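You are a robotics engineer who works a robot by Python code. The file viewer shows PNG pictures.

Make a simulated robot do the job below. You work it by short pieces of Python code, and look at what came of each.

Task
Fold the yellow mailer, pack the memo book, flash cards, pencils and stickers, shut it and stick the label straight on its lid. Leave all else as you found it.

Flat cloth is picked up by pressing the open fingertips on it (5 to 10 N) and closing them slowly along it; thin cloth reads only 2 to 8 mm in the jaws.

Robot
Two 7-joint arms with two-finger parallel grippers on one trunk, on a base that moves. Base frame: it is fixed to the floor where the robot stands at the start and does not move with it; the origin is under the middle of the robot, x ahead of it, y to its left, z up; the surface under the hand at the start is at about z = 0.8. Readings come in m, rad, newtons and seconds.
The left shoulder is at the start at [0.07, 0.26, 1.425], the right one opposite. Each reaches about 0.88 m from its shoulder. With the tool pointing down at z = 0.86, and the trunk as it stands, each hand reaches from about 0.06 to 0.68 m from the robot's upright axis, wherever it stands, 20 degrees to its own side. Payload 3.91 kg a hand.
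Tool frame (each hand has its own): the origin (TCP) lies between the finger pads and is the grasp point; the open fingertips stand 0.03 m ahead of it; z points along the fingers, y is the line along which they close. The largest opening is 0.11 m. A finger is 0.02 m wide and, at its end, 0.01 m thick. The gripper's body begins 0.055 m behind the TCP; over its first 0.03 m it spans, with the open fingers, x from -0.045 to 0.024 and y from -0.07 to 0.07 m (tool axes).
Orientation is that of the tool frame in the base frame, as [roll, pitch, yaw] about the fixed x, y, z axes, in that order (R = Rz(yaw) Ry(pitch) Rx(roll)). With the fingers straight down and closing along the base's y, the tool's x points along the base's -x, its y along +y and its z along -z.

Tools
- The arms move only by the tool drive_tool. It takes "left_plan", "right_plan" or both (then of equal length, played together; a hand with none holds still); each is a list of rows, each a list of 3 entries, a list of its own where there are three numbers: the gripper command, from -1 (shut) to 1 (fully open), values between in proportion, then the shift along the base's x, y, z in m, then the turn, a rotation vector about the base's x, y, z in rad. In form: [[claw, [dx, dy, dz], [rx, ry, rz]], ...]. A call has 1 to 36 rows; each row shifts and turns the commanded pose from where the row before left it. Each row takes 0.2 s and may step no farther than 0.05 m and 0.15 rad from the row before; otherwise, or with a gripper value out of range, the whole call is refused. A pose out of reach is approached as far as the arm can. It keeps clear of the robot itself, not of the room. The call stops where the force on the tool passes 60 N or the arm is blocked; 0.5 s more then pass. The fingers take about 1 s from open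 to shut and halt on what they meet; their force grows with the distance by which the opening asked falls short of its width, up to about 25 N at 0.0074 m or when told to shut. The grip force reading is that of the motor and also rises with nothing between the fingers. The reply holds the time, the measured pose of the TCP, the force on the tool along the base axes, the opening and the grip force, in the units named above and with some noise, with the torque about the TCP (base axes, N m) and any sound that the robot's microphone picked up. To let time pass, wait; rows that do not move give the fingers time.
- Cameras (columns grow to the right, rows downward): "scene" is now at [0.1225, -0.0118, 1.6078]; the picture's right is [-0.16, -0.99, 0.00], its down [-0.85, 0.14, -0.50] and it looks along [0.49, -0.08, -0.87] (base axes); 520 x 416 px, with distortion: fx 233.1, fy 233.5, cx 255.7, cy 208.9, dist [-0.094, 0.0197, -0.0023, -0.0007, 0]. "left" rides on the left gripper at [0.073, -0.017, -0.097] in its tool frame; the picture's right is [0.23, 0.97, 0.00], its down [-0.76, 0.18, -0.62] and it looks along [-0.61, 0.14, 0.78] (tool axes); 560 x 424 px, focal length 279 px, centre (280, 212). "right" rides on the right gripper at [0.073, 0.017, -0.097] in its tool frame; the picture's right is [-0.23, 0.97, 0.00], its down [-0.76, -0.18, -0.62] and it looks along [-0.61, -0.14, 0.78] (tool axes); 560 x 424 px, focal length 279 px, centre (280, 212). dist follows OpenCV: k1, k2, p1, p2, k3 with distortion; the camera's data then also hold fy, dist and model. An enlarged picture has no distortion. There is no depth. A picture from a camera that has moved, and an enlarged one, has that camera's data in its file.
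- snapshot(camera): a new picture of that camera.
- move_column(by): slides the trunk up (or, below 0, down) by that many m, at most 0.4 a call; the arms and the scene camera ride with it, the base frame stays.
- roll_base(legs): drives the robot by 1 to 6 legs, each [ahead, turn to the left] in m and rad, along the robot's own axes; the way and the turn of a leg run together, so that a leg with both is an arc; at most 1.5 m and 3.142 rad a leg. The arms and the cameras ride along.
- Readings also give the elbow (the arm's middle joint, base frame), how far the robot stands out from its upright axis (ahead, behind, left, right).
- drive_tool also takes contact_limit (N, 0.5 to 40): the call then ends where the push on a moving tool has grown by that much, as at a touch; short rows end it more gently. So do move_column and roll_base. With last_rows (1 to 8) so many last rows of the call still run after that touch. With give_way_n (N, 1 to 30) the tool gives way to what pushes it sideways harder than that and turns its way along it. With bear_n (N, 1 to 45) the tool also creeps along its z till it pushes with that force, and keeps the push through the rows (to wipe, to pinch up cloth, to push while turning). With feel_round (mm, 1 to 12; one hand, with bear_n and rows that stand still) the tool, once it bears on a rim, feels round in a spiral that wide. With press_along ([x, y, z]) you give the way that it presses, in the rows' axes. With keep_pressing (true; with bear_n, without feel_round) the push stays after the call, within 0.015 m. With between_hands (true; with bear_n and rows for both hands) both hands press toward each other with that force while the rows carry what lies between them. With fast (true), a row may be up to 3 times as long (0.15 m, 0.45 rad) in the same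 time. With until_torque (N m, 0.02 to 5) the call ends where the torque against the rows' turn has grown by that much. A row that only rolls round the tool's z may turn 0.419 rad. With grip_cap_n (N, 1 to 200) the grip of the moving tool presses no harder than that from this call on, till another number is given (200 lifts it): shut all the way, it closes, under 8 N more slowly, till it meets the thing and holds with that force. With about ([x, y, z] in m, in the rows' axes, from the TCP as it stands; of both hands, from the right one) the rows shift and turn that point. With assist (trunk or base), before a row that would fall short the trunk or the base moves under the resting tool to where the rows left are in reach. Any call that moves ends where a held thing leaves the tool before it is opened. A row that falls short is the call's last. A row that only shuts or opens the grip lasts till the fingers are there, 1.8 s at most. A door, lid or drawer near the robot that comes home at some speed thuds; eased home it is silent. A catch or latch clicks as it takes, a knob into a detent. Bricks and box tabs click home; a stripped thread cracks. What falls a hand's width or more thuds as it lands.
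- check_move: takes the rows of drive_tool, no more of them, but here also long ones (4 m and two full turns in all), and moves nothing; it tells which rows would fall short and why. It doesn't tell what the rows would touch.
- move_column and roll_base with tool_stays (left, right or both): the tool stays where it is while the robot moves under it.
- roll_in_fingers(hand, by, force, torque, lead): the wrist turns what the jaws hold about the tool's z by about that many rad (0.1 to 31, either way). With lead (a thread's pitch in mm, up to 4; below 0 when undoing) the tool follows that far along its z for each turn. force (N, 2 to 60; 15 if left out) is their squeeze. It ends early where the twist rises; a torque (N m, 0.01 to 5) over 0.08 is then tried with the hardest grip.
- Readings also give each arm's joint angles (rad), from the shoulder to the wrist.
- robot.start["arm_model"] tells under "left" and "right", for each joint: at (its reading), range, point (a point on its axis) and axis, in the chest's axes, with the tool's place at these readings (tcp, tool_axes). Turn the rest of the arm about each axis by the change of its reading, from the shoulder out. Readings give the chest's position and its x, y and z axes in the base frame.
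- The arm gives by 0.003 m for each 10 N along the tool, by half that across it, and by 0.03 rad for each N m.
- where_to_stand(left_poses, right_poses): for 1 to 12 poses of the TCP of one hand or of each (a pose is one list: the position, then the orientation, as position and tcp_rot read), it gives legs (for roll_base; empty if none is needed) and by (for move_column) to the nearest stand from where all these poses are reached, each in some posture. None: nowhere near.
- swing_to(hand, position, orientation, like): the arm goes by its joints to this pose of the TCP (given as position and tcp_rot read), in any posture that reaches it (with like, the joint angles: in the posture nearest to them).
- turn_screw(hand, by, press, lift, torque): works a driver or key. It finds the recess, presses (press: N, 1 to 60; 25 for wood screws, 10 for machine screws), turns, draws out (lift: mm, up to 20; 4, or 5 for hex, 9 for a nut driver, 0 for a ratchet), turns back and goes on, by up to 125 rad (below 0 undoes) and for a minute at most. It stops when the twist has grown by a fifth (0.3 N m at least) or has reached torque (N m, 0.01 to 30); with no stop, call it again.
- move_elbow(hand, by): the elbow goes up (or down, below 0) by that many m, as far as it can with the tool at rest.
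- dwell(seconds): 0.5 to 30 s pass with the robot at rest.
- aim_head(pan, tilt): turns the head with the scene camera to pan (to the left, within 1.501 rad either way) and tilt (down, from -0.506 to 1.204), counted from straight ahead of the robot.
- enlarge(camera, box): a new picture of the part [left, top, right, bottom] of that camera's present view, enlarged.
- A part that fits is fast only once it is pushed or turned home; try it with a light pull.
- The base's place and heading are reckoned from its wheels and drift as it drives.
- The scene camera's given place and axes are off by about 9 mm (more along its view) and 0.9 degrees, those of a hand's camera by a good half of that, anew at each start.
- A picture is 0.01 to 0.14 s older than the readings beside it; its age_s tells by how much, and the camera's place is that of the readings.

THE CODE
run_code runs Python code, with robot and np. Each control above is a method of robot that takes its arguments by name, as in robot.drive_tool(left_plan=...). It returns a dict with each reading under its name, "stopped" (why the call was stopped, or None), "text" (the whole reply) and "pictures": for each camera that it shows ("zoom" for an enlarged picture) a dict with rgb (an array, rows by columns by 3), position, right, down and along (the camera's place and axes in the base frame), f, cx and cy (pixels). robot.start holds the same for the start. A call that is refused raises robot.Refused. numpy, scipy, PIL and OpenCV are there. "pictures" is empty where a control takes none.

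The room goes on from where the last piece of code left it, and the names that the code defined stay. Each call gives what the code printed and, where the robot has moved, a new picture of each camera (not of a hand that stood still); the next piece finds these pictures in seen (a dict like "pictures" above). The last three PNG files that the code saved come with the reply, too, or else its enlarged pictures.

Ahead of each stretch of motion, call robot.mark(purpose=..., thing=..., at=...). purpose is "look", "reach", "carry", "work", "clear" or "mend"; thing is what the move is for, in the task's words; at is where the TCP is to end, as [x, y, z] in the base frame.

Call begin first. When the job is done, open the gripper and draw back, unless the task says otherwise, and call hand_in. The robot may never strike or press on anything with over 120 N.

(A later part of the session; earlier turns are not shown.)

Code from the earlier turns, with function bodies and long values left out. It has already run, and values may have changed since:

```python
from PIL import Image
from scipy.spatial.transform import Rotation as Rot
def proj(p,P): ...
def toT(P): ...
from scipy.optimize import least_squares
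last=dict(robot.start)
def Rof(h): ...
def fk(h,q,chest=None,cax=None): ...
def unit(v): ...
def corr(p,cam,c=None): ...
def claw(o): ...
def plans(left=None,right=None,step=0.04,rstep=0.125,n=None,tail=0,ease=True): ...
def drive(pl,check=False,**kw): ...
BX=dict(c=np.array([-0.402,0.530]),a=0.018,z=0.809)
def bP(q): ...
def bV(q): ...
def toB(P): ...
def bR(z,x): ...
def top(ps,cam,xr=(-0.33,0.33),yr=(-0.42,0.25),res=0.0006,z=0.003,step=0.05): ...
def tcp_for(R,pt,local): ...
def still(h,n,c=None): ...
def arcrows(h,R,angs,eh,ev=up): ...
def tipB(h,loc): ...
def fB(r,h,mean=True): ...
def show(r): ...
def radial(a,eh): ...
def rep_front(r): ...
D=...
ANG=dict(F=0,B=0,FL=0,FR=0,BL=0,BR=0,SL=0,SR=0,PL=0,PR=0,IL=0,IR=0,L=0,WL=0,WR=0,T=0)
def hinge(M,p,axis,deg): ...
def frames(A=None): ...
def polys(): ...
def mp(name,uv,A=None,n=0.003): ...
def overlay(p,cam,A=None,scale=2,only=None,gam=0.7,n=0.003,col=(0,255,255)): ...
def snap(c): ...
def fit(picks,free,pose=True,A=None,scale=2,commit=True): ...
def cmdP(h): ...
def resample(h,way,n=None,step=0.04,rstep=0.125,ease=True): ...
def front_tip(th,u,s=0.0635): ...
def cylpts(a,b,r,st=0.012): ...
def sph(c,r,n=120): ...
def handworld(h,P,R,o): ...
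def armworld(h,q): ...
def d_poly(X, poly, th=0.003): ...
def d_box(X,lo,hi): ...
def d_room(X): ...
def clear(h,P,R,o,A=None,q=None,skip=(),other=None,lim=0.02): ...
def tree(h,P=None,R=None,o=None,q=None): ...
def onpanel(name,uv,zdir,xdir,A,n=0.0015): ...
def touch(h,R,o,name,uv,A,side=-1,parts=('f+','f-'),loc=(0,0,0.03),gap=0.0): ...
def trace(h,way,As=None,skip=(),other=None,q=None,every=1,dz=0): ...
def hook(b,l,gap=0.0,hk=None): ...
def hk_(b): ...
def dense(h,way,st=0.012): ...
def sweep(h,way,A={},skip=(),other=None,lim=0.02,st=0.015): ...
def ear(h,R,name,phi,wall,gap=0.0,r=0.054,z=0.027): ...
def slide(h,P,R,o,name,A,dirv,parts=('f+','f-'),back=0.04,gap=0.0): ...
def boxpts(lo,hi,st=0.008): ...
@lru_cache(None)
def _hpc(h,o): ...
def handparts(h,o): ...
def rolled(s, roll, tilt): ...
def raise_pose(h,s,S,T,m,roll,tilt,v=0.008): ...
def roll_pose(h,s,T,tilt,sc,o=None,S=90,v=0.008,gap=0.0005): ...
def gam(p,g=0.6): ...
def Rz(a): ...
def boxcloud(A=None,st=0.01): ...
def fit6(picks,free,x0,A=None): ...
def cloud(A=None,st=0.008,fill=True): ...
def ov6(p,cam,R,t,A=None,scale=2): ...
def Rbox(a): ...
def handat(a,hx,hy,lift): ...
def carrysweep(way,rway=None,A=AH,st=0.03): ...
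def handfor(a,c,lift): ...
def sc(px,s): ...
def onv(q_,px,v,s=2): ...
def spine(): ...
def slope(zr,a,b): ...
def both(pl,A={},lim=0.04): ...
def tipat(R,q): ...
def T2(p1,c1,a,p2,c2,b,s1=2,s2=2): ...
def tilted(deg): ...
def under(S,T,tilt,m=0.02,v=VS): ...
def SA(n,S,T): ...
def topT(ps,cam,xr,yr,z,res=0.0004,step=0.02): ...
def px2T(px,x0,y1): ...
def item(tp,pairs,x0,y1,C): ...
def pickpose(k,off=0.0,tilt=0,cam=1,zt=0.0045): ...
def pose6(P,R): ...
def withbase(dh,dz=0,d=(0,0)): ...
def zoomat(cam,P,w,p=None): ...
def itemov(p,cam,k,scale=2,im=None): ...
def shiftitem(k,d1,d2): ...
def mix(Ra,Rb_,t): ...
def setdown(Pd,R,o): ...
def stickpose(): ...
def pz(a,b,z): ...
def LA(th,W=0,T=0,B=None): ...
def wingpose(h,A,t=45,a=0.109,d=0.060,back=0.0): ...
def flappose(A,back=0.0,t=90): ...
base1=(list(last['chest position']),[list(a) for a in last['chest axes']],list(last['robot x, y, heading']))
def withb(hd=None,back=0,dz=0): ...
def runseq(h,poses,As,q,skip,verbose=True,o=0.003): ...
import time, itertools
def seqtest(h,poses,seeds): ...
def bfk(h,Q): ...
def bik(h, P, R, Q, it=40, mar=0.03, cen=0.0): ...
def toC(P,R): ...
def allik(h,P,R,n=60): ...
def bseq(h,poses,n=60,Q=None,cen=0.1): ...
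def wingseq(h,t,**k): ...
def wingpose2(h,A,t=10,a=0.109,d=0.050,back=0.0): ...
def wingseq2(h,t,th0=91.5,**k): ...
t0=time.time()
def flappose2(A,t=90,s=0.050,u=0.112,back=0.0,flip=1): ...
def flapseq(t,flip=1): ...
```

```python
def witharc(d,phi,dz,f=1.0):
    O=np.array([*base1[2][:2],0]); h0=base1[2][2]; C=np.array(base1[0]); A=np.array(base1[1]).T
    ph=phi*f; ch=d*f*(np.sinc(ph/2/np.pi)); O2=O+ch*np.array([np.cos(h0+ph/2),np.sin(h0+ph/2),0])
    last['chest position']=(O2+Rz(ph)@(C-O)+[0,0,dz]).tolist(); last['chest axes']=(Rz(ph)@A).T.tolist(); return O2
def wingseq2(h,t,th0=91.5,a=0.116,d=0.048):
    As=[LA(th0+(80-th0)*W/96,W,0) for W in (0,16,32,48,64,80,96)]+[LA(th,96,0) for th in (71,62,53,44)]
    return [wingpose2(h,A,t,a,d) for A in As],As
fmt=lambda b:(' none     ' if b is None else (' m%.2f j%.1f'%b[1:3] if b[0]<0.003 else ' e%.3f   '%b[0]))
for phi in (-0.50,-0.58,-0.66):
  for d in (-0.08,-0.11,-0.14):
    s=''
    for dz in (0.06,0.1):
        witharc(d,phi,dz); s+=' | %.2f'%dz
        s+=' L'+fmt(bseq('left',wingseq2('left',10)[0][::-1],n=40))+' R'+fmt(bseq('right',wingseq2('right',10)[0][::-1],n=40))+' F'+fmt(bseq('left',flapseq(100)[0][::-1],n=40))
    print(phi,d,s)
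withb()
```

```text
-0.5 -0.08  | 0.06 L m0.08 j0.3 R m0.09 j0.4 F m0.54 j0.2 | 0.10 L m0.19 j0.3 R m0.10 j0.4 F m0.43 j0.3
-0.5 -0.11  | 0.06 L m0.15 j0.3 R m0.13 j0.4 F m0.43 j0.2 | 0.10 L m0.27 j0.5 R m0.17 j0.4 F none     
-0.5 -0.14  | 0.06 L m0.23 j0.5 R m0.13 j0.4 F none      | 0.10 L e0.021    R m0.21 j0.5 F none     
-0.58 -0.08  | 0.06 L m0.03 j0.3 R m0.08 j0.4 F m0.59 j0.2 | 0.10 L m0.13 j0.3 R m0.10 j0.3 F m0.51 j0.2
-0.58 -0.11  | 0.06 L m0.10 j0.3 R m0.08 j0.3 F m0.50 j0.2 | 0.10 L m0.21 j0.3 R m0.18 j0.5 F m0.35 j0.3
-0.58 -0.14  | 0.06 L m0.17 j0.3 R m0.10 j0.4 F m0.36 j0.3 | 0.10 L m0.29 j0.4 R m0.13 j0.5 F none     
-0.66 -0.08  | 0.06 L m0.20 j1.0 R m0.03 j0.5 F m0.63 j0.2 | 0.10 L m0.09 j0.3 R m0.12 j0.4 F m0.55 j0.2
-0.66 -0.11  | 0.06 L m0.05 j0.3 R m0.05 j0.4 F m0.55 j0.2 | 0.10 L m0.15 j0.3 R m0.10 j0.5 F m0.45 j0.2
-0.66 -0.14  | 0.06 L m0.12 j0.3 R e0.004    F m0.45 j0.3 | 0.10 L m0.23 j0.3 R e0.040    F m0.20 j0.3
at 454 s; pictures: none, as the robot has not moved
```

```python
PH,DD,DZ=-0.55,-0.11,0.09
def btrace(h,poses,q,As=None,o=0.003,skip=(),cen=0.1,pr=1,lim=0.03):
    Q=np.array([q],float)
    for i,(P,R) in enumerate(poses):
        Q,e=bik(h,*toC(P,R),Q,it=14,cen=cen)
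        if pr and (i%pr==0 or i==len(poses)-1): print('  ',i,Q[0].round(2),'%.3f'%e[0],toT(fk(h,Q[0])[0][3]).round(2),clear(h,P,R,o,None if As is None else As[i],Q[0],skip,None,lim)[:4])
    return Q[0]
def interp(a,b,n): return [(a[0]+(b[0]-a[0])*t,mix(a[1],b[1],t)) for t in np.linspace(0,1,n+1)[1:]]
# hands riding along on the arc
for f in (0,0.25,0.5,0.75,1):
    O2=witharc(DD,PH,DZ,f); s=''
    for h in ('left','right'):
        q=np.array(last[h+'_joint angles']); pts,R=fk(h,q); s+=' %s %s %s'%(h,toB(pts[-1]).round(3),clear(h,pts[-1],R,last[h+'_opening'],ANG,q,(),None,0.08)[:3])
    print(f,toT(O2).round(3),s)
qq={}
for h in ('left','right'):
    q=np.array(last[h+'_joint angles']); pts,R=fk(h,q); S,As=wingseq2(h,10); print(h)
    pre=wingpose2(h,As[0],10,0.116,0.048,0.07)
    q=btrace(h,interp((pts[-1],R),pre,8),q,[ANG]*8,0.04,pr=4)
    qq[h]=btrace(h,S,q,As,skip=('WL','WR'))
withb()
```

```text
0 [-0.265 -0.001  0.   ]  left [0.316 0.285 0.29 ] [] right [0.044 0.041 0.219] [(27, 'cam', 'T')]
0.25 [-0.248 -0.022  0.   ]  left [0.273 0.247 0.29 ] [] right [-0.029  0.043  0.219] [(33, 'cam', 'T')]
0.5 [-0.234 -0.046  0.   ]  left [0.226 0.216 0.29 ] [] right [-0.102  0.055  0.219] []
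0.75 [-0.224 -0.072  0.   ]  left [0.174 0.191 0.29 ] [] right [-0.173  0.077  0.219] []
1 [-0.217 -0.098  0.   ]  left [0.12  0.174 0.29 ] [] right [-0.239  0.108  0.219] [(68, 'body', 'board'), (79, 'f+', 'board')]
left
   0 [ 1.82  0.65 -2.14  2.08 -1.09 -0.02  1.29] 0.000 [-0.75  0.19  1.47] []
   4 [ 1.73  0.54 -2.12  1.46 -1.04  0.27  0.86] 0.000 [-0.72  0.22  1.44] []
   7 [ 1.6   0.24 -2.29  0.66 -1.05  0.73  0.5 ] 0.000 [-0.62  0.28  1.4 ] []
   0 [ 1.46  0.17 -2.33  0.51 -0.94  0.76  0.52] 0.000 [-0.59  0.28  1.34] []
   1 [ 1.44  0.37 -1.91  0.84 -1.07  0.29  0.73] 0.000 [-0.66  0.25  1.35] []
   2 [ 1.41  0.5  -1.78  1.1  -1.06  0.06  1.09] 0.000 [-0.7   0.23  1.34] [(18, 'body', 'T')]
   3 [ 1.37  0.56 -1.72  1.29 -1.04 -0.11  1.44] 0.000 [-0.72  0.21  1.34] [(16, 'body', 'T')]
   4 [ 1.34  0.59 -1.69  1.42 -1.04 -0.26  1.79] 0.000 [-0.73  0.2   1.33] [(15, 'body', 'T')]
   5 [ 1.32  0.58 -1.68  1.5  -1.05 -0.39  2.13] 0.000 [-0.72  0.2   1.32] [(14, 'body', 'T')]
   6 [ 1.3   0.55 -1.67  1.53 -1.09 -0.49  2.47] 0.000 [-0.71  0.21  1.31] [(10, 'body', 'T')]
   7 [ 1.23  0.63 -1.69  1.69 -0.92 -0.71  2.44] 0.000 [-0.74  0.18  1.3 ] [(10, 'body', 'T')]
   8 [ 1.14  0.7  -1.74  1.79 -0.61 -0.9   2.25] 0.000 [-0.75  0.15  1.27] [(10, 'body', 'T')]
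   9 [ 1.06  0.73 -1.9   1.82 -0.02 -1.01  1.87] 0.000 [-0.76  0.13  1.25] [(10, 'body', 'T')]
   10 [ 0.99  0.68 -2.1   1.75  0.64 -0.99  1.48] 0.000 [-0.75  0.13  1.22] [(10, 'body', 'T'), (18, 'f+', 'PR')]
right
   0 [ 1.57  0.22 -1.99  1.76 -1.14 -0.06  0.72] 0.000 [0.01 0.39 1.4 ] []
   4 [ 1.62  0.13 -2.02  1.32 -1.05  0.22  0.94] 0.000 [-0.02  0.39  1.41] []
   7 [ 1.6  -0.03 -2.07  0.83 -1.05  0.47  1.08] 0.000 [-0.08  0.38  1.4 ] []
   0 [ 1.46 -0.13 -2.17  0.63 -0.96  0.51  1.04] 0.000 [-0.11  0.36  1.35] []
   1 [ 1.44 -0.   -1.91  0.9  -1.05  0.14  1.33] 0.000 [-0.07  0.37  1.35] []
   2 [ 1.42  0.05 -1.83  1.08 -1.07 -0.07  1.68] 0.000 [-0.05  0.38  1.34] [(18, 'body', 'T')]
   3 [ 1.4   0.05 -1.8   1.18 -1.1  -0.22  2.03] 0.000 [-0.05  0.38  1.33] [(16, 'body', 'T')]
   4 [ 1.38  0.02 -1.78  1.22 -1.15 -0.34  2.38] 0.000 [-0.07  0.37  1.33] [(15, 'body', 'T')]
   5 [ 1.34 -0.03 -1.75  1.2  -1.22 -0.45  2.68] 0.000 [-0.08  0.36  1.32] [(14, 'body', 'T')]
   6 [ 1.26 -0.09 -1.61  1.11 -1.33 -0.61  2.91] 0.000 [-0.1   0.35  1.29] [(10, 'body', 'T')]
   7 [ 1.15 -0.06 -1.54  1.25 -1.35 -0.91  2.97] 0.000 [-0.09  0.34  1.26] [(10, 'body', 'T')]
   8 [ 0.91 -0.02 -1.31  1.34 -1.25 -1.34  2.7 ] 0.000 [-0.07  0.3   1.18] [(10, 'body', 'T')]
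   9 [ 0.91  0.03 -1.55  1.43 -0.86 -1.44  2.56] 0.000 [-0.05  0.3   1.18] [(10, 'body', 'T')]
   10 [ 0.98 -0.01 -1.87  1.42 -0.56 -1.5   2.58] 0.000 [-0.06  0.31  1.19] [(10, 'body', 'T'), (18, 'f-', 'PL')]
at 454 s; pictures: none, as the robot has not moved
```

```python
PATH=[(91.5,0),(90,14),(88,28),(86,42),(83.5,56),(80.5,69),(77,80),(73,89),(68,94),(62,95),(56,95),(50,95),(44,95)]
def wingseq3(h,t,a=0.116,d=0.048):
    As=[LA(th,W,0) for th,W in PATH]; return [wingpose2(h,A,t,a,d) for A in As],As
for PH,DD,DZ in ((-0.55,-0.11,0.09),(-0.62,-0.11,0.09),(-0.50,-0.11,0.08)):
  witharc(DD,PH,DZ)
  for t in (10,18):
    for h in ('right','left'):
        b=bseq(h,wingseq3(h,t)[0],n=40,cen=0.2); print(PH,t,h,fmt(b),'q7',b[3][:,6].round(2)[[0,6,7,8,9,10,12]],'q5',b[3][:,4].round(2)[[0,6,7,8,9,10,12]],toT(fk(h,b[3][-1])[0][3]).round(2))
withb()
```

```text
-0.55 10 right  m0.13 j0.3 q7 [-0.26  0.96  1.16  1.33  1.49  1.64  1.93] q5 [-1.06 -0.44 -0.31 -0.21 -0.12 -0.03  0.17] [-0.04  0.3   1.17]
-0.55 10 left  m0.26 j0.5 q7 [0.46 2.14 2.31 2.35 2.21 1.96 1.4 ] q5 [-0.99 -0.96 -0.92 -0.83 -0.61 -0.24  0.63] [-0.75  0.11  1.21]
-0.55 18 right  m0.14 j0.3 q7 [0.94 2.7  2.77 2.55 2.43 2.44 2.5 ] q5 [-0.98 -1.23 -1.33 -1.18 -0.87 -0.64 -0.3 ] [-0.08  0.31  1.2 ]
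-0.55 18 left  m0.24 j0.5 q7 [0.52 2.   2.14 2.11 1.86 1.57 1.13] q5 [-0.86 -0.83 -0.78 -0.6  -0.21  0.28  0.95] [-0.73  0.1   1.18]
-0.62 10 right  m0.13 j0.4 q7 [-0.39  1.04  1.23  1.38  1.53  1.66  1.91] q5 [-0.9  -0.54 -0.41 -0.3  -0.2  -0.09  0.15] [-0.04  0.29  1.17]
-0.62 10 left  m0.32 j0.5 q7 [0.36 2.19 2.35 2.39 2.25 1.96 1.34] q5 [-1.14 -0.96 -0.92 -0.83 -0.6  -0.19  0.74] [-0.75  0.13  1.21]
-0.62 18 right  m0.24 j0.4 q7 [1.22 2.63 2.69 2.55 2.43 2.41 2.45] q5 [-0.66 -1.16 -1.23 -1.11 -0.84 -0.61 -0.25] [-0.08  0.3   1.2 ]
-0.62 18 left  m0.42 j0.5 q7 [0.41 2.05 2.18 2.14 1.86 1.52 1.06] q5 [-1.01 -0.82 -0.77 -0.59 -0.16  0.38  1.05] [-0.73  0.11  1.17]
-0.5 10 right  m0.14 j0.3 q7 [-1.59 -0.02  0.25  0.47  0.66  0.85  1.25] q5 [0.46 0.91 0.91 0.91 0.91 0.92 0.97] [-0.06  0.3   1.15]
-0.5 10 left  m0.20 j0.3 q7 [-1.5  -0.49 -0.36 -0.3  -0.27 -0.13  0.11] q5 [-0.34  0.26  0.34  0.36  0.23  0.02 -0.04] [-0.5  -0.07  1.02]
-0.5 18 right  m0.10 j0.4 q7 [-1.91 -0.04  0.29  0.58  0.82  1.05  1.53] q5 [0.73 1.02 1.02 1.01 1.   1.   0.93] [-0.09  0.31  1.17]
-0.5 18 left  m0.19 j0.5 q7 [-1.17  0.1   0.32  0.48  0.53  0.51  0.42] q5 [-0.77 -0.62 -0.48 -0.33 -0.14  0.07  0.32] [-0.61 -0.07  1.04]
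at 454 s; pictures: none, as the robot has not moved
```

```python
PH,DD,DZ=-0.60,-0.11,0.09
witharc(DD,PH,DZ); q=np.array(last['right_joint angles']); pts,R=fk('right',q); print(clear('right',pts[-1],R,0.087,ANG,q,(),None,0.1)); goal=pts[-1]; withb()
robot.mark(purpose='reach',thing="the mailer's lid wings",at=goal.tolist())
r=show(robot.move_column(by=DZ))
r=show(robot.roll_base(legs=[[DD,PH]]))
print(r['robot x, y, heading'],toT(np.array([*r['robot x, y, heading'][:2],0])),r['chest position'],r['trunk travel left (down, up)'])
C=np.array(r['chest position']); d=bP([0.03,0,0.1])-C; print(np.arctan2(d[1],d[0])-r['robot x, y, heading'][2],r['head pan, tilt'])
```

```text
[(56, 'body', 'board'), (63, 'cam', 'board'), (67, 'f+', 'board'), (90, 'wrist', 'board')]
t=455.7
  left B[0.3169, 0.2823, 0.2867] F[0.4, -0.1, 0.8] o=0.0303 gf=0.1
  right B[0.0463, 0.0386, 0.2168] F[0.3, 0.5, 0.3] o=0.0872 gf=0.0
t=457.8
  left B[0.1049, 0.1596, 0.2886] F[-0.0, -0.1, 0.4] o=0.0303 gf=0.1
  right B[-0.2574, 0.1088, 0.2175] F[-0.1, -1.0, 0.8] o=0.0872 gf=0.1
[0.0439, 0.2395, -0.479] [-0.221 -0.101  0.   ] [0.0447, 0.2385, 1.4034] [-0.914, 0.026]
0.3061963233539894 [-0.162, 1.045]
at 458 s; pictures: scene, right, left
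```

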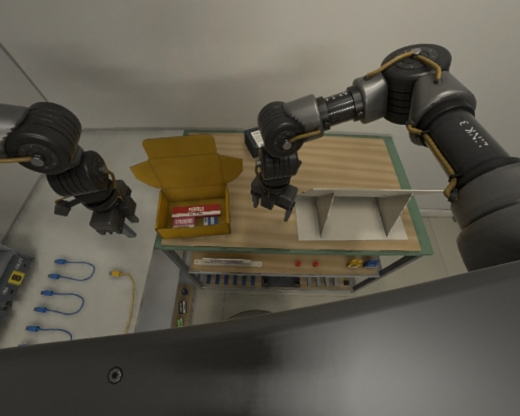

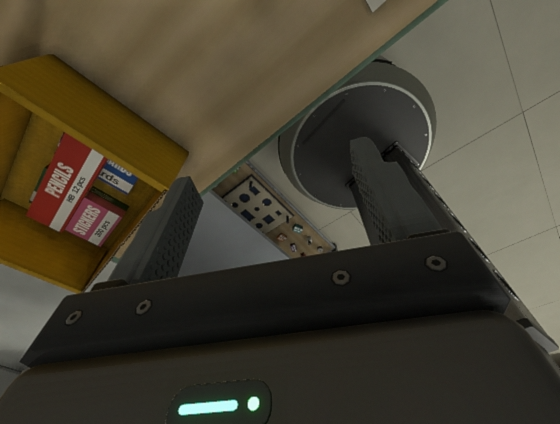

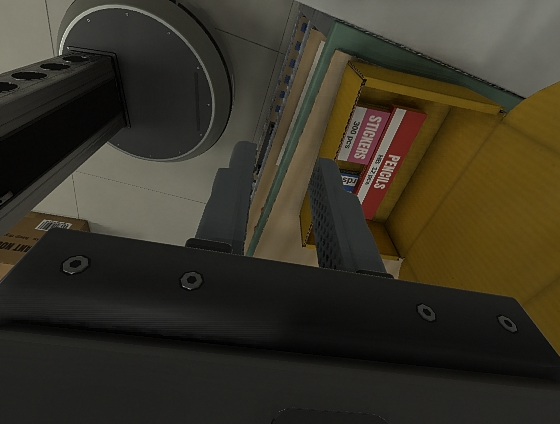

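```python
base1=(last['chest position'],last['chest axes'],last['robot x, y, heading'])
zs=zoomat('scene',bP([0,-0.03,0.14]),150); zl=zoomat('left',bP([0,0.0,0.07]),290); zr=zoomat('right',bP([0,0.0,0.05]),300)
for n,p,c in (('a',zs,'scene'),('b',zl,'left'),('c',zr,'right')): Image.fromarray(overlay(p,c,ANG,gam=0.6)).save(n+'.png')
print(zs['rgb'].shape,zl['rgb'].shape)
```

```text
(417, 520, 3) (424, 560, 3)
at 458 s; pictures: a.png, b.png, c.png
```

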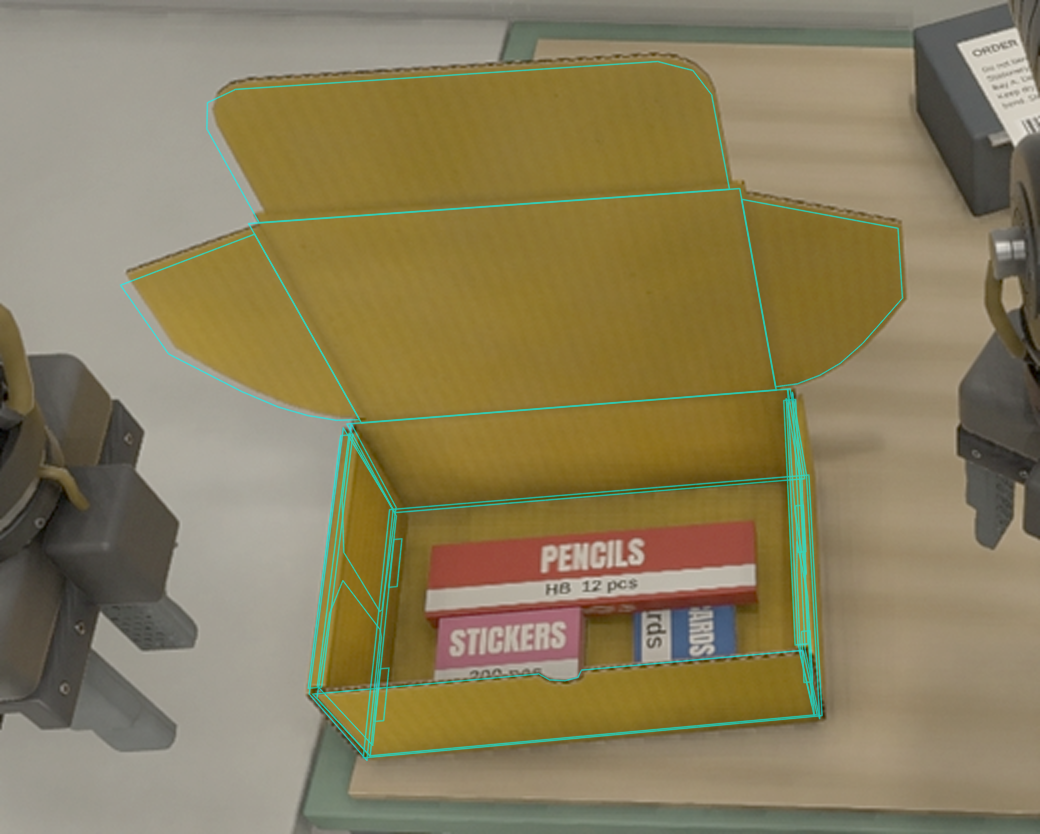

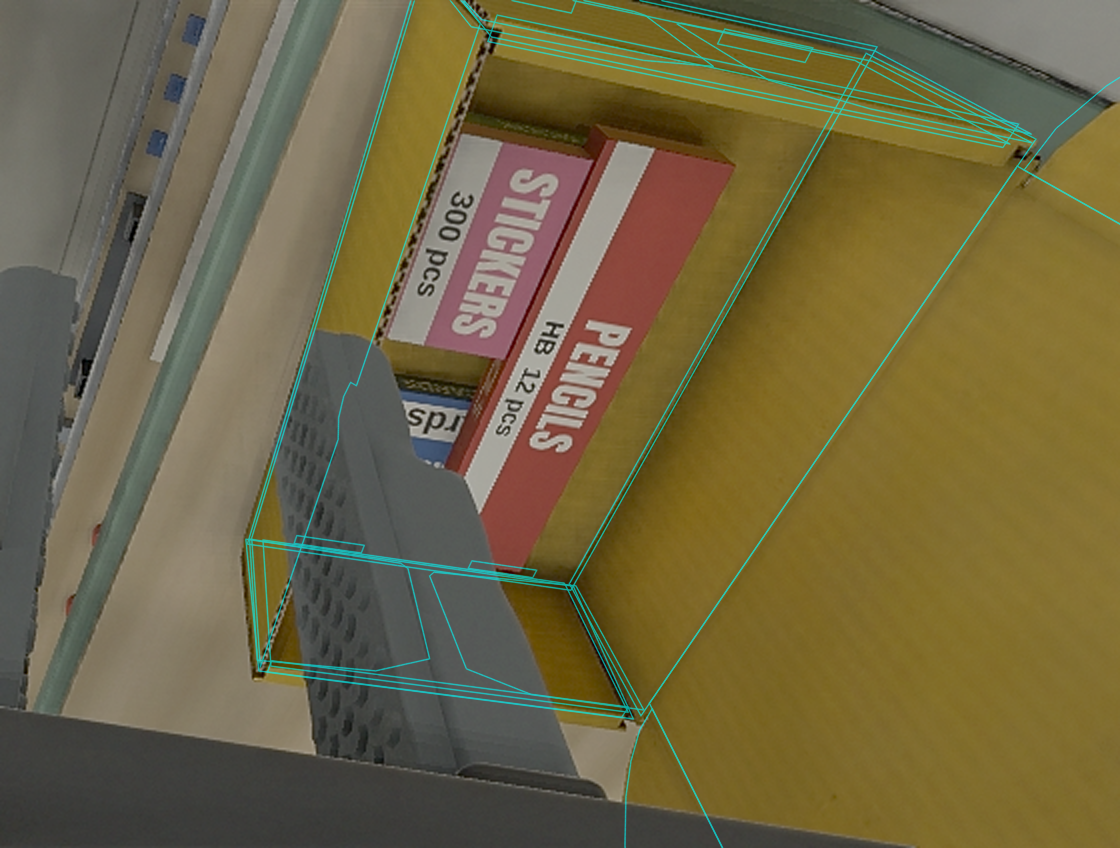

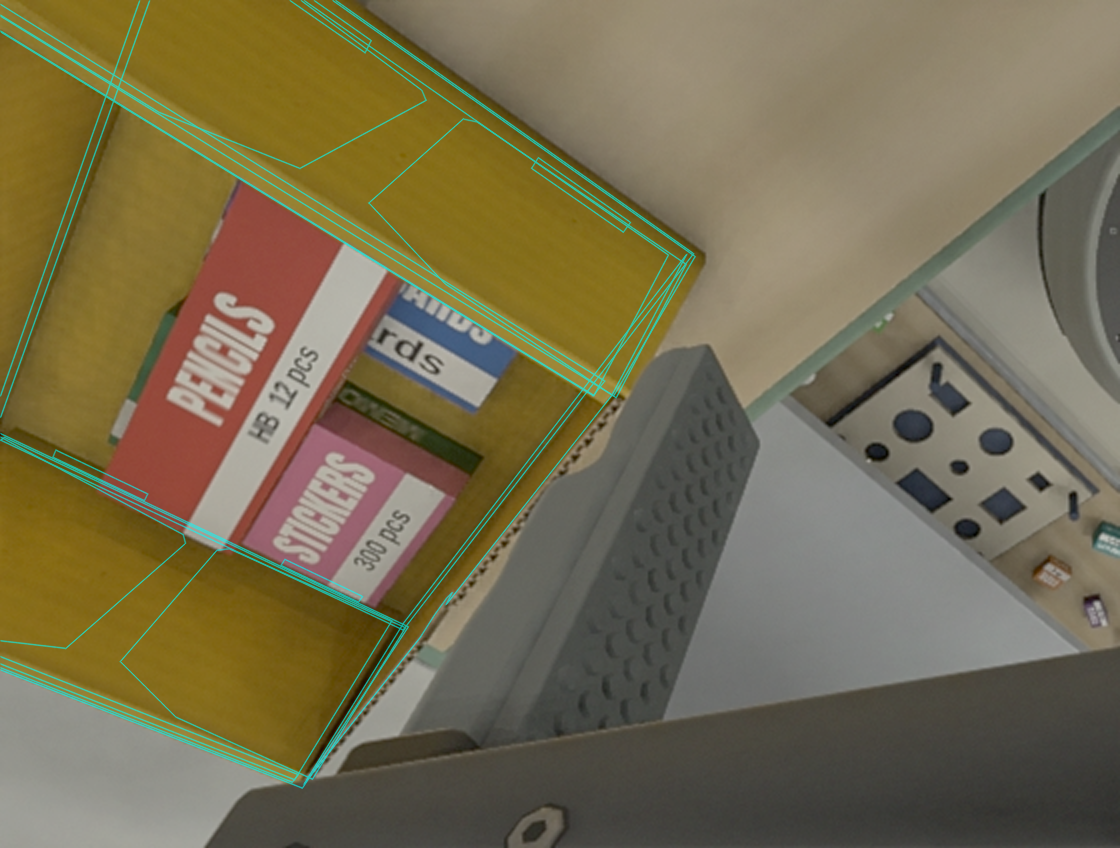

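```python
vf=D['vc']+D['H']; vl=-D['vc']-D['Hb']; vt=vl-D['L']
fit([(zl,'left','F',(-0.1205,vf),(260,676),0.0015),(zl,'left','F',(0.1205,vf),(487,44),0.0015),(zr,'right','F',(-0.1205,vf),(622,398),0.0015),
     (zs,'scene','WR',(0.1858,vt+0.034),(127,276)),(zs,'scene','WL',(-0.1858,vt+0.034),(901,224)),(zs,'scene','WL',(-0.1858,vl-0.068),(904,296)),(zs,'scene','F',(0,vf-0.0105),(561,681),0.0015),(zs,'scene','F',(0.1205,vf),(316,692),0.0015),(zs,'scene','F',(-0.1205,vf),(812,651),0.0015)],['L'])
TW,AW,DW=18,0.116,0.050
A0=dict(ANG); way={}
for h in ('left','right'):
    P,R=wingpose2(h,A0,TW,AW,DW,0.062); s=1 if h=='left' else -1
    if h=='left': w=[(bP([0.185,0.02,0.31]),mix(Rof(h),R,0.6),claw(0.036)),(P,R,claw(0.036))]
    else: w=[(bP([-0.215,0.01,0.275]),mix(Rof(h),R,0.6),claw(0.05)),(P,R,claw(0.036))]
    way[h]=w; print(toB(P)); sweep(h,w,ANG,lim=0.04)
pl=plans(**way); print(len(pl['left_plan']),robot.check_move(**pl)['text'])
# the whole closing, from here
full={h:way[h]+[(*wingpose2(h,LA(th,W,0),TW,AW,DW),-1) for th,W in PATH] for h in way}
def rows_exact(h,w):
    P,R=cmdP(h),Rof(h); out=[]
    for x in w:
        out.append([float(x[2]),(x[0]-P).tolist(),Rot.from_matrix(x[1]@R.T).as_rotvec().tolist()]); P,R=x[0],x[1]
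    return out
print(robot.check_move(left_plan=rows_exact('left',full['left']),right_plan=rows_exact('right',full['right']))['text'])
```

```text
shift mm [3.063 2.387] turn deg -0.49 {'L': 1.9} res [2.1 2.4 2.1 0.9 1.1 1.4 2.2 0.5 1.1]
[ 0.182 -0.091  0.259]
left ik 0.000 q [ 1.61  0.35 -2.34  0.73 -0.87  0.86  0.58] []
[-0.182 -0.091  0.259]
right ik 0.000 q [ 1.51  0.02 -1.83  0.78 -1.12  0.37  0.9 ] [(23, 'f-', 'WL', 'seg1')]
10 every row is in reach
every row is in reach
at 458 s; pictures: scene
```

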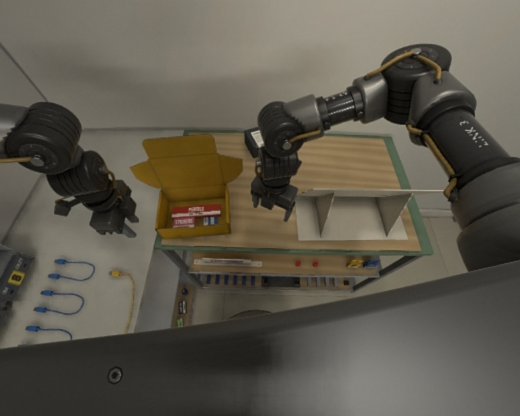

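```python
robot.mark(purpose='reach',thing="the mailer's lid wings",at=way['right'][-1][0].tolist())
r=drive(pl)
print(r['left_joint angles'],r['right_joint angles'],toT(r['right_elbow']))
ps={c:snap(c) for c in ('scene','left','right')}
for n,c in (('b','left'),('c','right')): Image.fromarray(overlay(ps[c],c,ANG,gam=0.6)).save(n+'.png')
```

```text
t=460.3
  left B[0.1801, -0.0881, 0.2593] F[-0.4, 0.0, 0.5] o=0.0360 gf=0.2
  right B[-0.1834, -0.0889, 0.2578] F[-0.2, 0.5, 0.6] o=0.0360 gf=0.1
[1.599, 0.349, -2.314, 0.709, -0.913, 0.852, 0.541] [1.494, 0.024, -1.794, 0.764, -1.143, 0.342, 0.869] [-0.044  0.373  1.371]
at 460 s; pictures: scene, right, left, b.png, c.png
```

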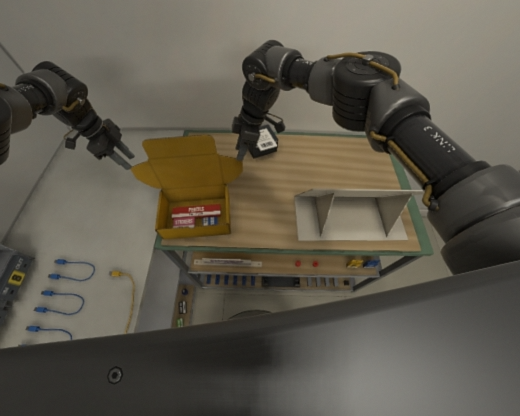

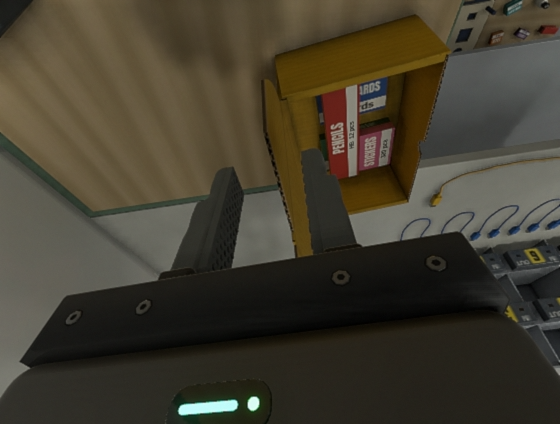

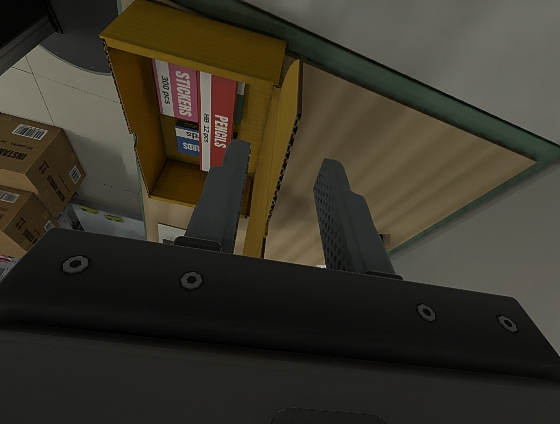

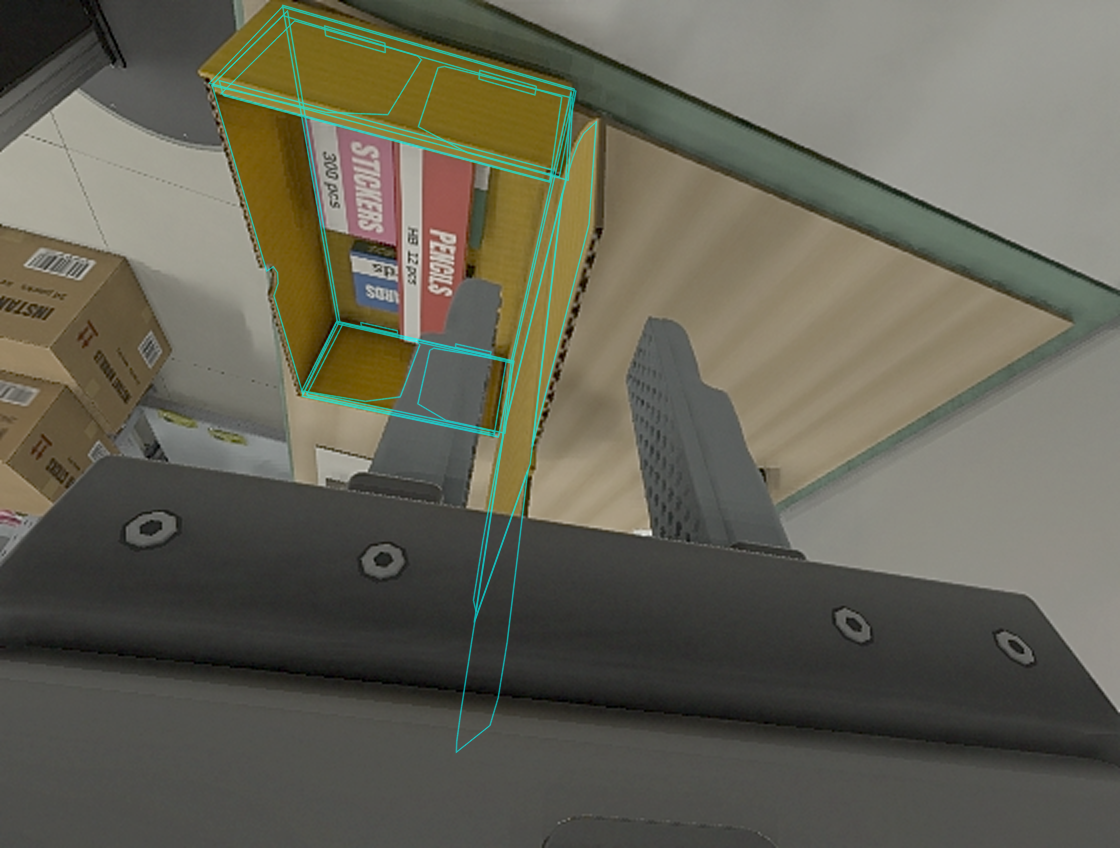

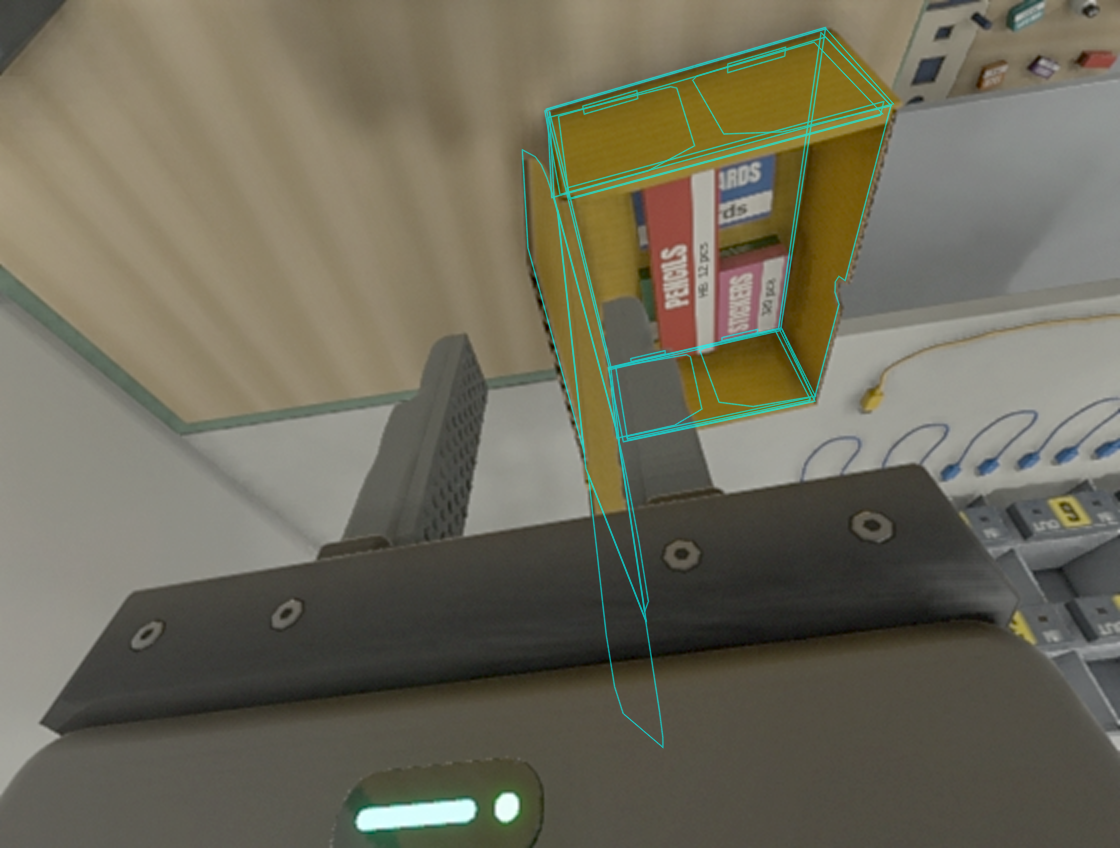

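```python
zl=zoomat('left',bP([0.135,-0.01,0.13]),250); zr=zoomat('right',bP([-0.135,-0.01,0.13]),250); zs=zoomat('scene',bP([0,-0.03,0.14]),150)
for n,p,c in (('a',zs,'scene'),('b',zl,'left'),('c',zr,'right')): Image.fromarray(overlay(p,c,ANG,gam=0.55,n=0.0015,only=['F','B','L','WL','WR','SL','SR','T'])).save(n+'.png')
```

```text
at 460 s; pictures: a.png, b.png, c.png
```

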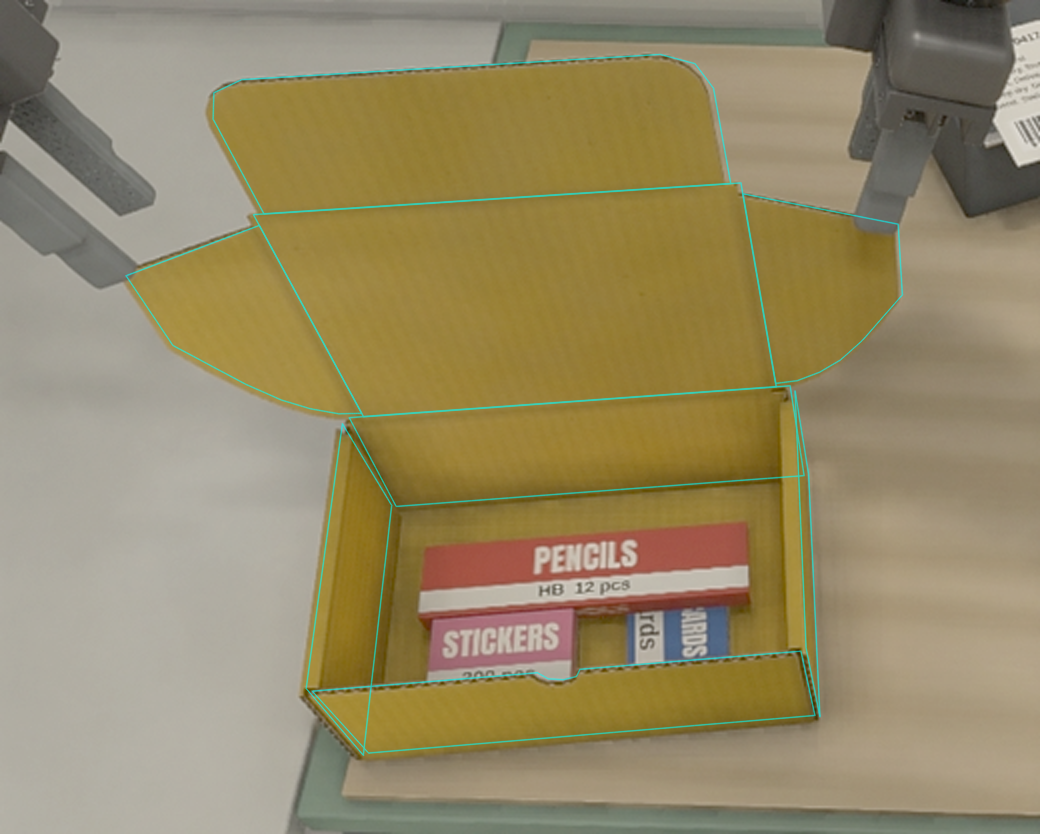

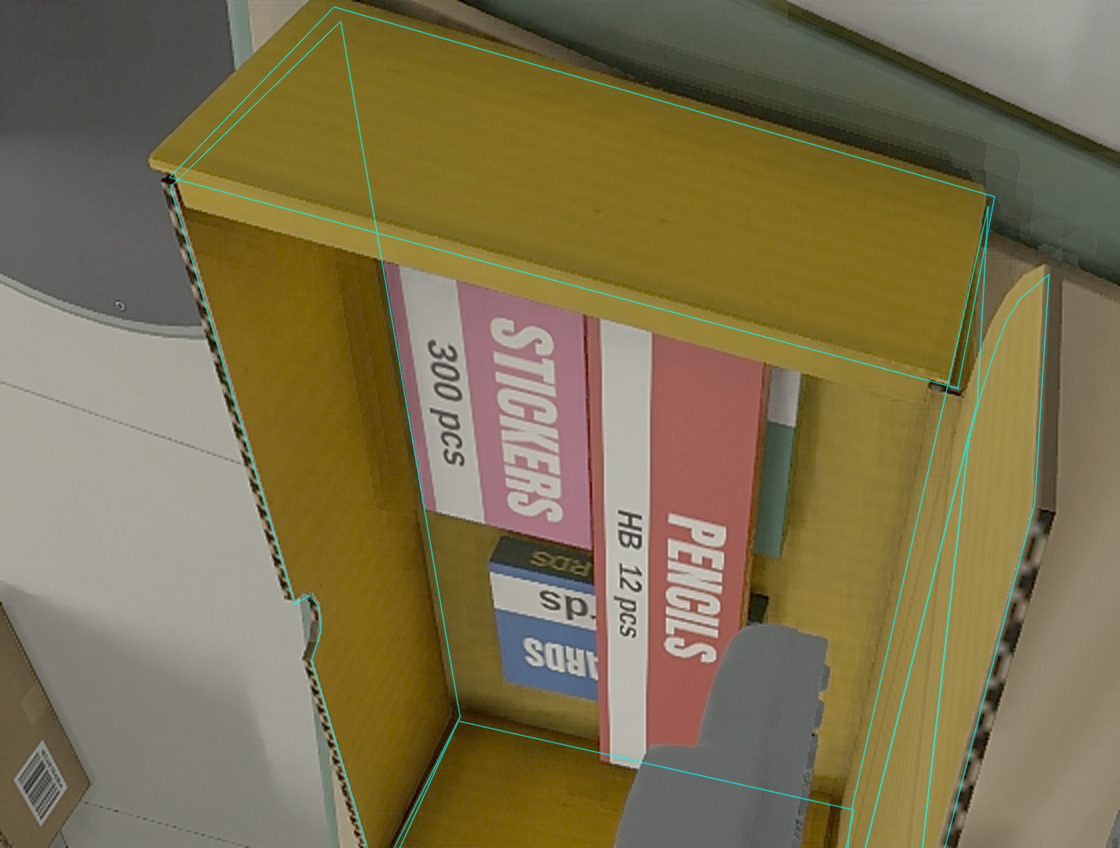

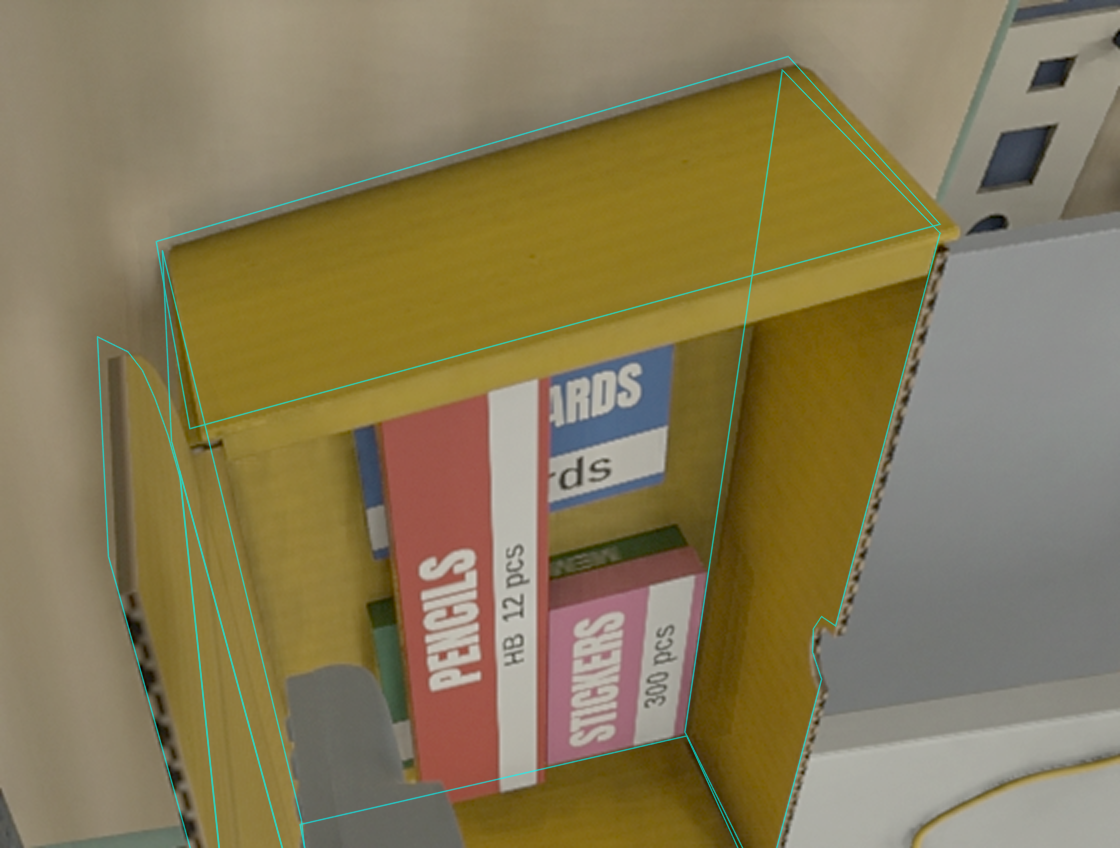

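```python
n=0.0015
fit([(zl,'left','WR',(0.1858,vt+0.034),(1046,511),n),(zl,'left','WR',(0.1858,vl-0.068),(1055,267),n),(zl,'left','F',(0.1205,vf),(169,177),n),(zl,'left','B',(0.1205,vl),(945,387),n),(zl,'left','F',(0.0105,vf),(297,599),n),
     (zr,'right','WL',(-0.1858,vt+0.034),(127,594),n),(zr,'right','WL',(-0.1858,vl-0.068),(114,357),n),(zr,'right','F',(-0.1205,vf),(943,247),n),(zr,'right','B',(-0.1205,vl),(205,446),n),(zr,'right','F',(-0.0105,vf),(832,632),n)],['L','B','F'])
print(ANG)
for n_,p,c in (('b',zl,'left'),('c',zr,'right')): Image.fromarray(overlay(p,c,ANG,gam=0.55,n=0.0015,only=['F','B','L','WL','WR','SL','SR','T'])).save(n_+'.png')
```

```text
shift mm [-2.463 -0.875] turn deg -0.24 {'L': -5.5, 'B': 89.9, 'F': 89.2} res [2.4 1.6 0.8 1.7 1.  3.4 2.  1.3 0.9 0.4]
{'F': np.float64(89.18143804444512), 'B': np.float64(89.88919934501595), 'FL': 90, 'FR': 90, 'BL': 90, 'BR': 90, 'SL': 90, 'SR': 90, 'PL': 90, 'PR': 90, 'IL': 90, 'IR': 90, 'L': np.float64(-5.481931259128347), 'WL': 0, 'WR': 0, 'T': 0}
at 460 s; pictures: b.png, c.png
```

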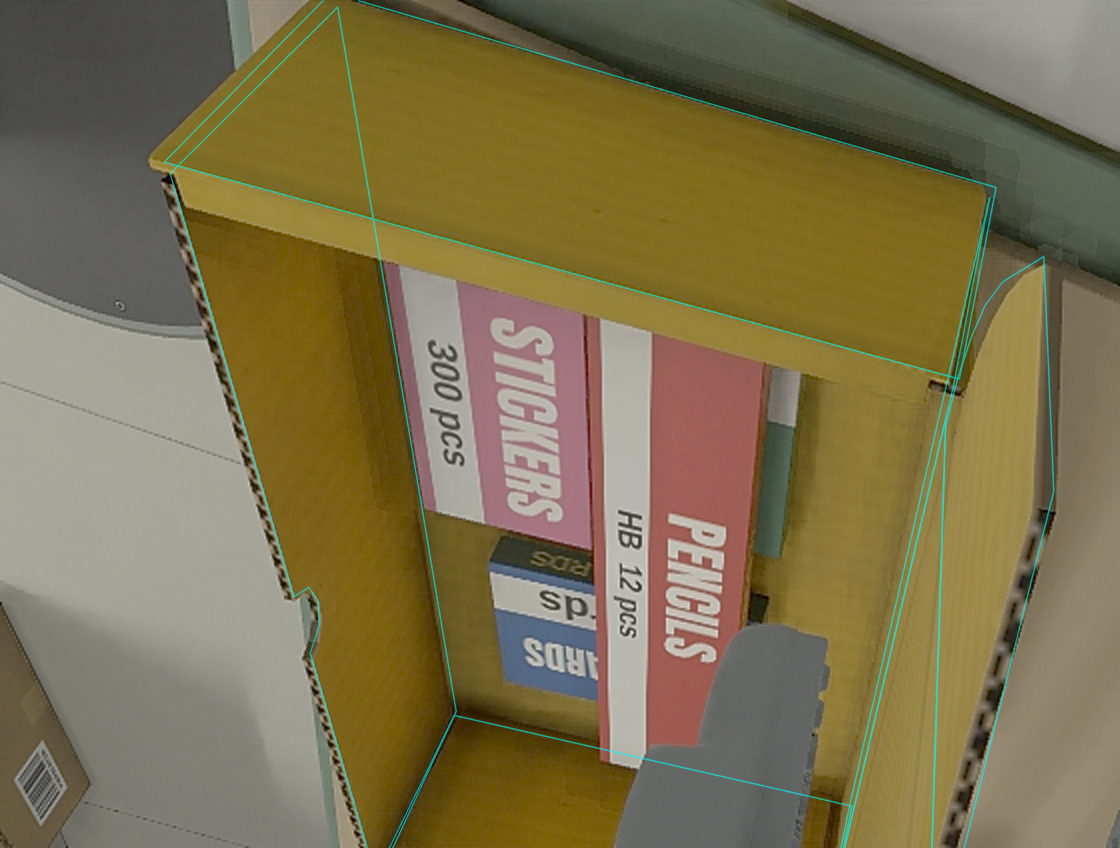

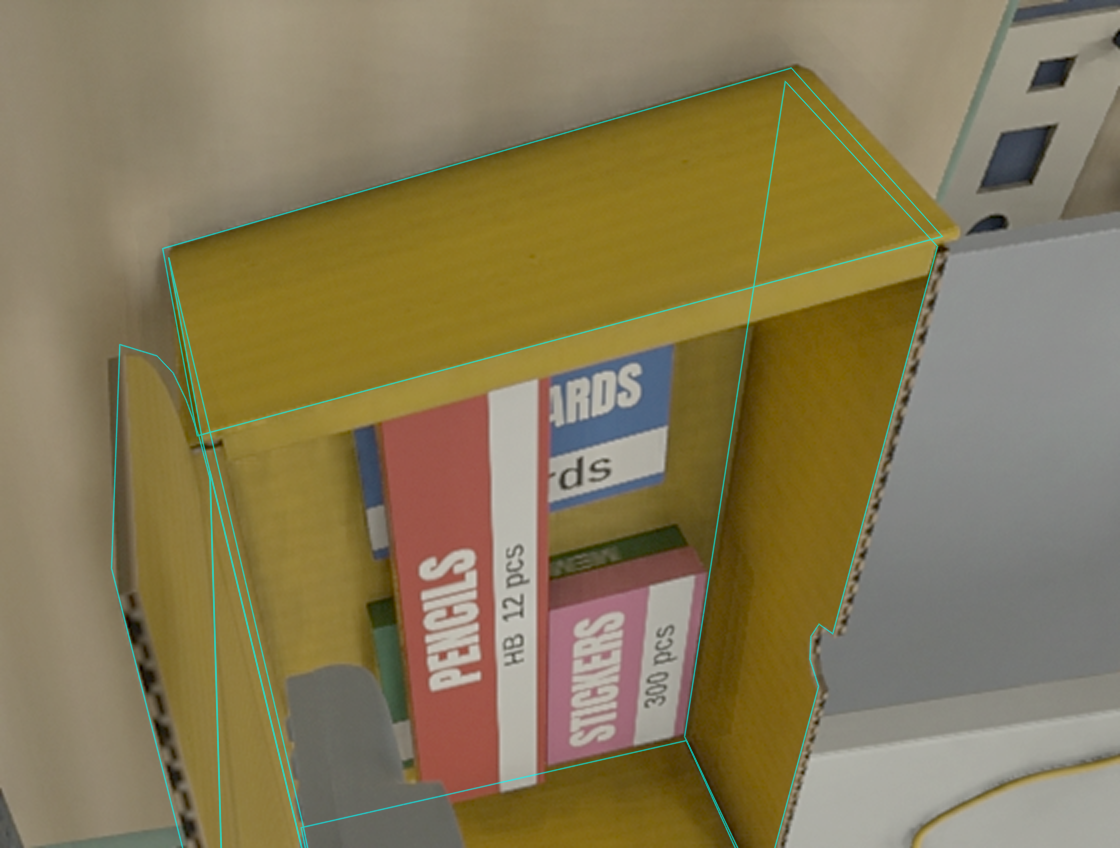

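```python
c0,a0=BX['c'].copy(),BX['a']
def resid(x,pr=False):
    BX['c']=c0+x[:2]*0.001; BX['a']=a0+x[2]*0.01
    A={**ANG,'B':x[3],'L':180-x[3]-x[4],'F':x[5],'WL':x[9],'WR':x[9]}; W=0.1128+x[6]*0.001; a1=vl-x[7]*0.001; a2=vl-x[8]*0.001
    pk=[(zl,'left','WR',(W,a2),(1046,511)),(zl,'left','WR',(W,a1),(1055,267)),(zl,'left','F',(0.1205,vf),(169,177)),(zl,'left','B',(0.1205,vl),(953,389)),(zl,'left','F',(0.0105,vf),(297,599)),
     (zr,'right','WL',(-W,a2),(127,594)),(zr,'right','WL',(-W,a1),(114,357)),(zr,'right','F',(-0.1205,vf),(943,247)),(zr,'right','B',(-0.1205,vl),(198,447)),(zr,'right','F',(-0.0105,vf),(832,632)),
     (zs,'scene','WR',(W,a2),(125,274)),(zs,'scene','L',(0.1128,vt),(250,215)),(zs,'scene','L',(-0.1128,vt),(736,184)),(zs,'scene','F',(0.1205,vf),(310,694)),(zs,'scene','F',(-0.1205,vf),(803,652))]
    r=[]
    for p,cam,nm,uv,px in pk:
        u,z=proj(corr(p,cam),bP(mp(nm,uv,A,0.0015))[0]); r+=list((u-((np.array(px)+0.5)/2-0.5))*z/p['f']*1000*(0.5 if cam=='scene' else 1))
    # points on the wings' top edges
    for p,cam,nm,s,px in ((zl,'left','WR',1,(954,846)),(zr,'right','WL',-1,(193,846))):
        uv,z=proj(corr(p,cam),bP(mp(nm,[(s*W,a2),(s*0.1128,vt+0.007)],A,0.0015))); d=unit(np.r_[uv[1]-uv[0],0]); e=(np.array(px)+0.5)/2-0.5-uv[0]; r.append((d[0]*e[1]-d[1]*e[0])*z.mean()/p['f']*1000)
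    r+=[x[9]*0.3,(x[3]-88)*0.2]
    if pr: print(np.round(r,1)); return A
    return np.array(r)
s=least_squares(resid,[0,0,0,88,92,89,73,68,119.5,0.]); print(s.x.round(2)); A=resid(s.x,True)
ANG.update({k:float(v) for k,v in A.items()})
for n_,p,c in (('b',zl,'left'),('c',zr,'right')): Image.fromarray(overlay(p,c,ANG,gam=0.55,n=0.0015,only=['F','B','L','WL','WR','SL','SR','T'])).save(n_+'.png')
```

```text
[  0.23  -0.83   0.07  88.62  93.99  89.7   70.79  66.79 121.01  -1.72]
[-0.1  0.5 -1.3  0.4 -0.  -0.6  0.8 -0.3 -1.  -0.6 -1.4 -0.7  0.1 -0.4 -1.2 -0.4 -0.1 -1.   0.2  0.2  0.1 -0.7 -0.3 -0.1  0.  -0.  -0.9 -1.  -2.  -0.1 -0.7
 -0.  -0.5  0.1]
at 460 s; pictures: b.png, c.png
```

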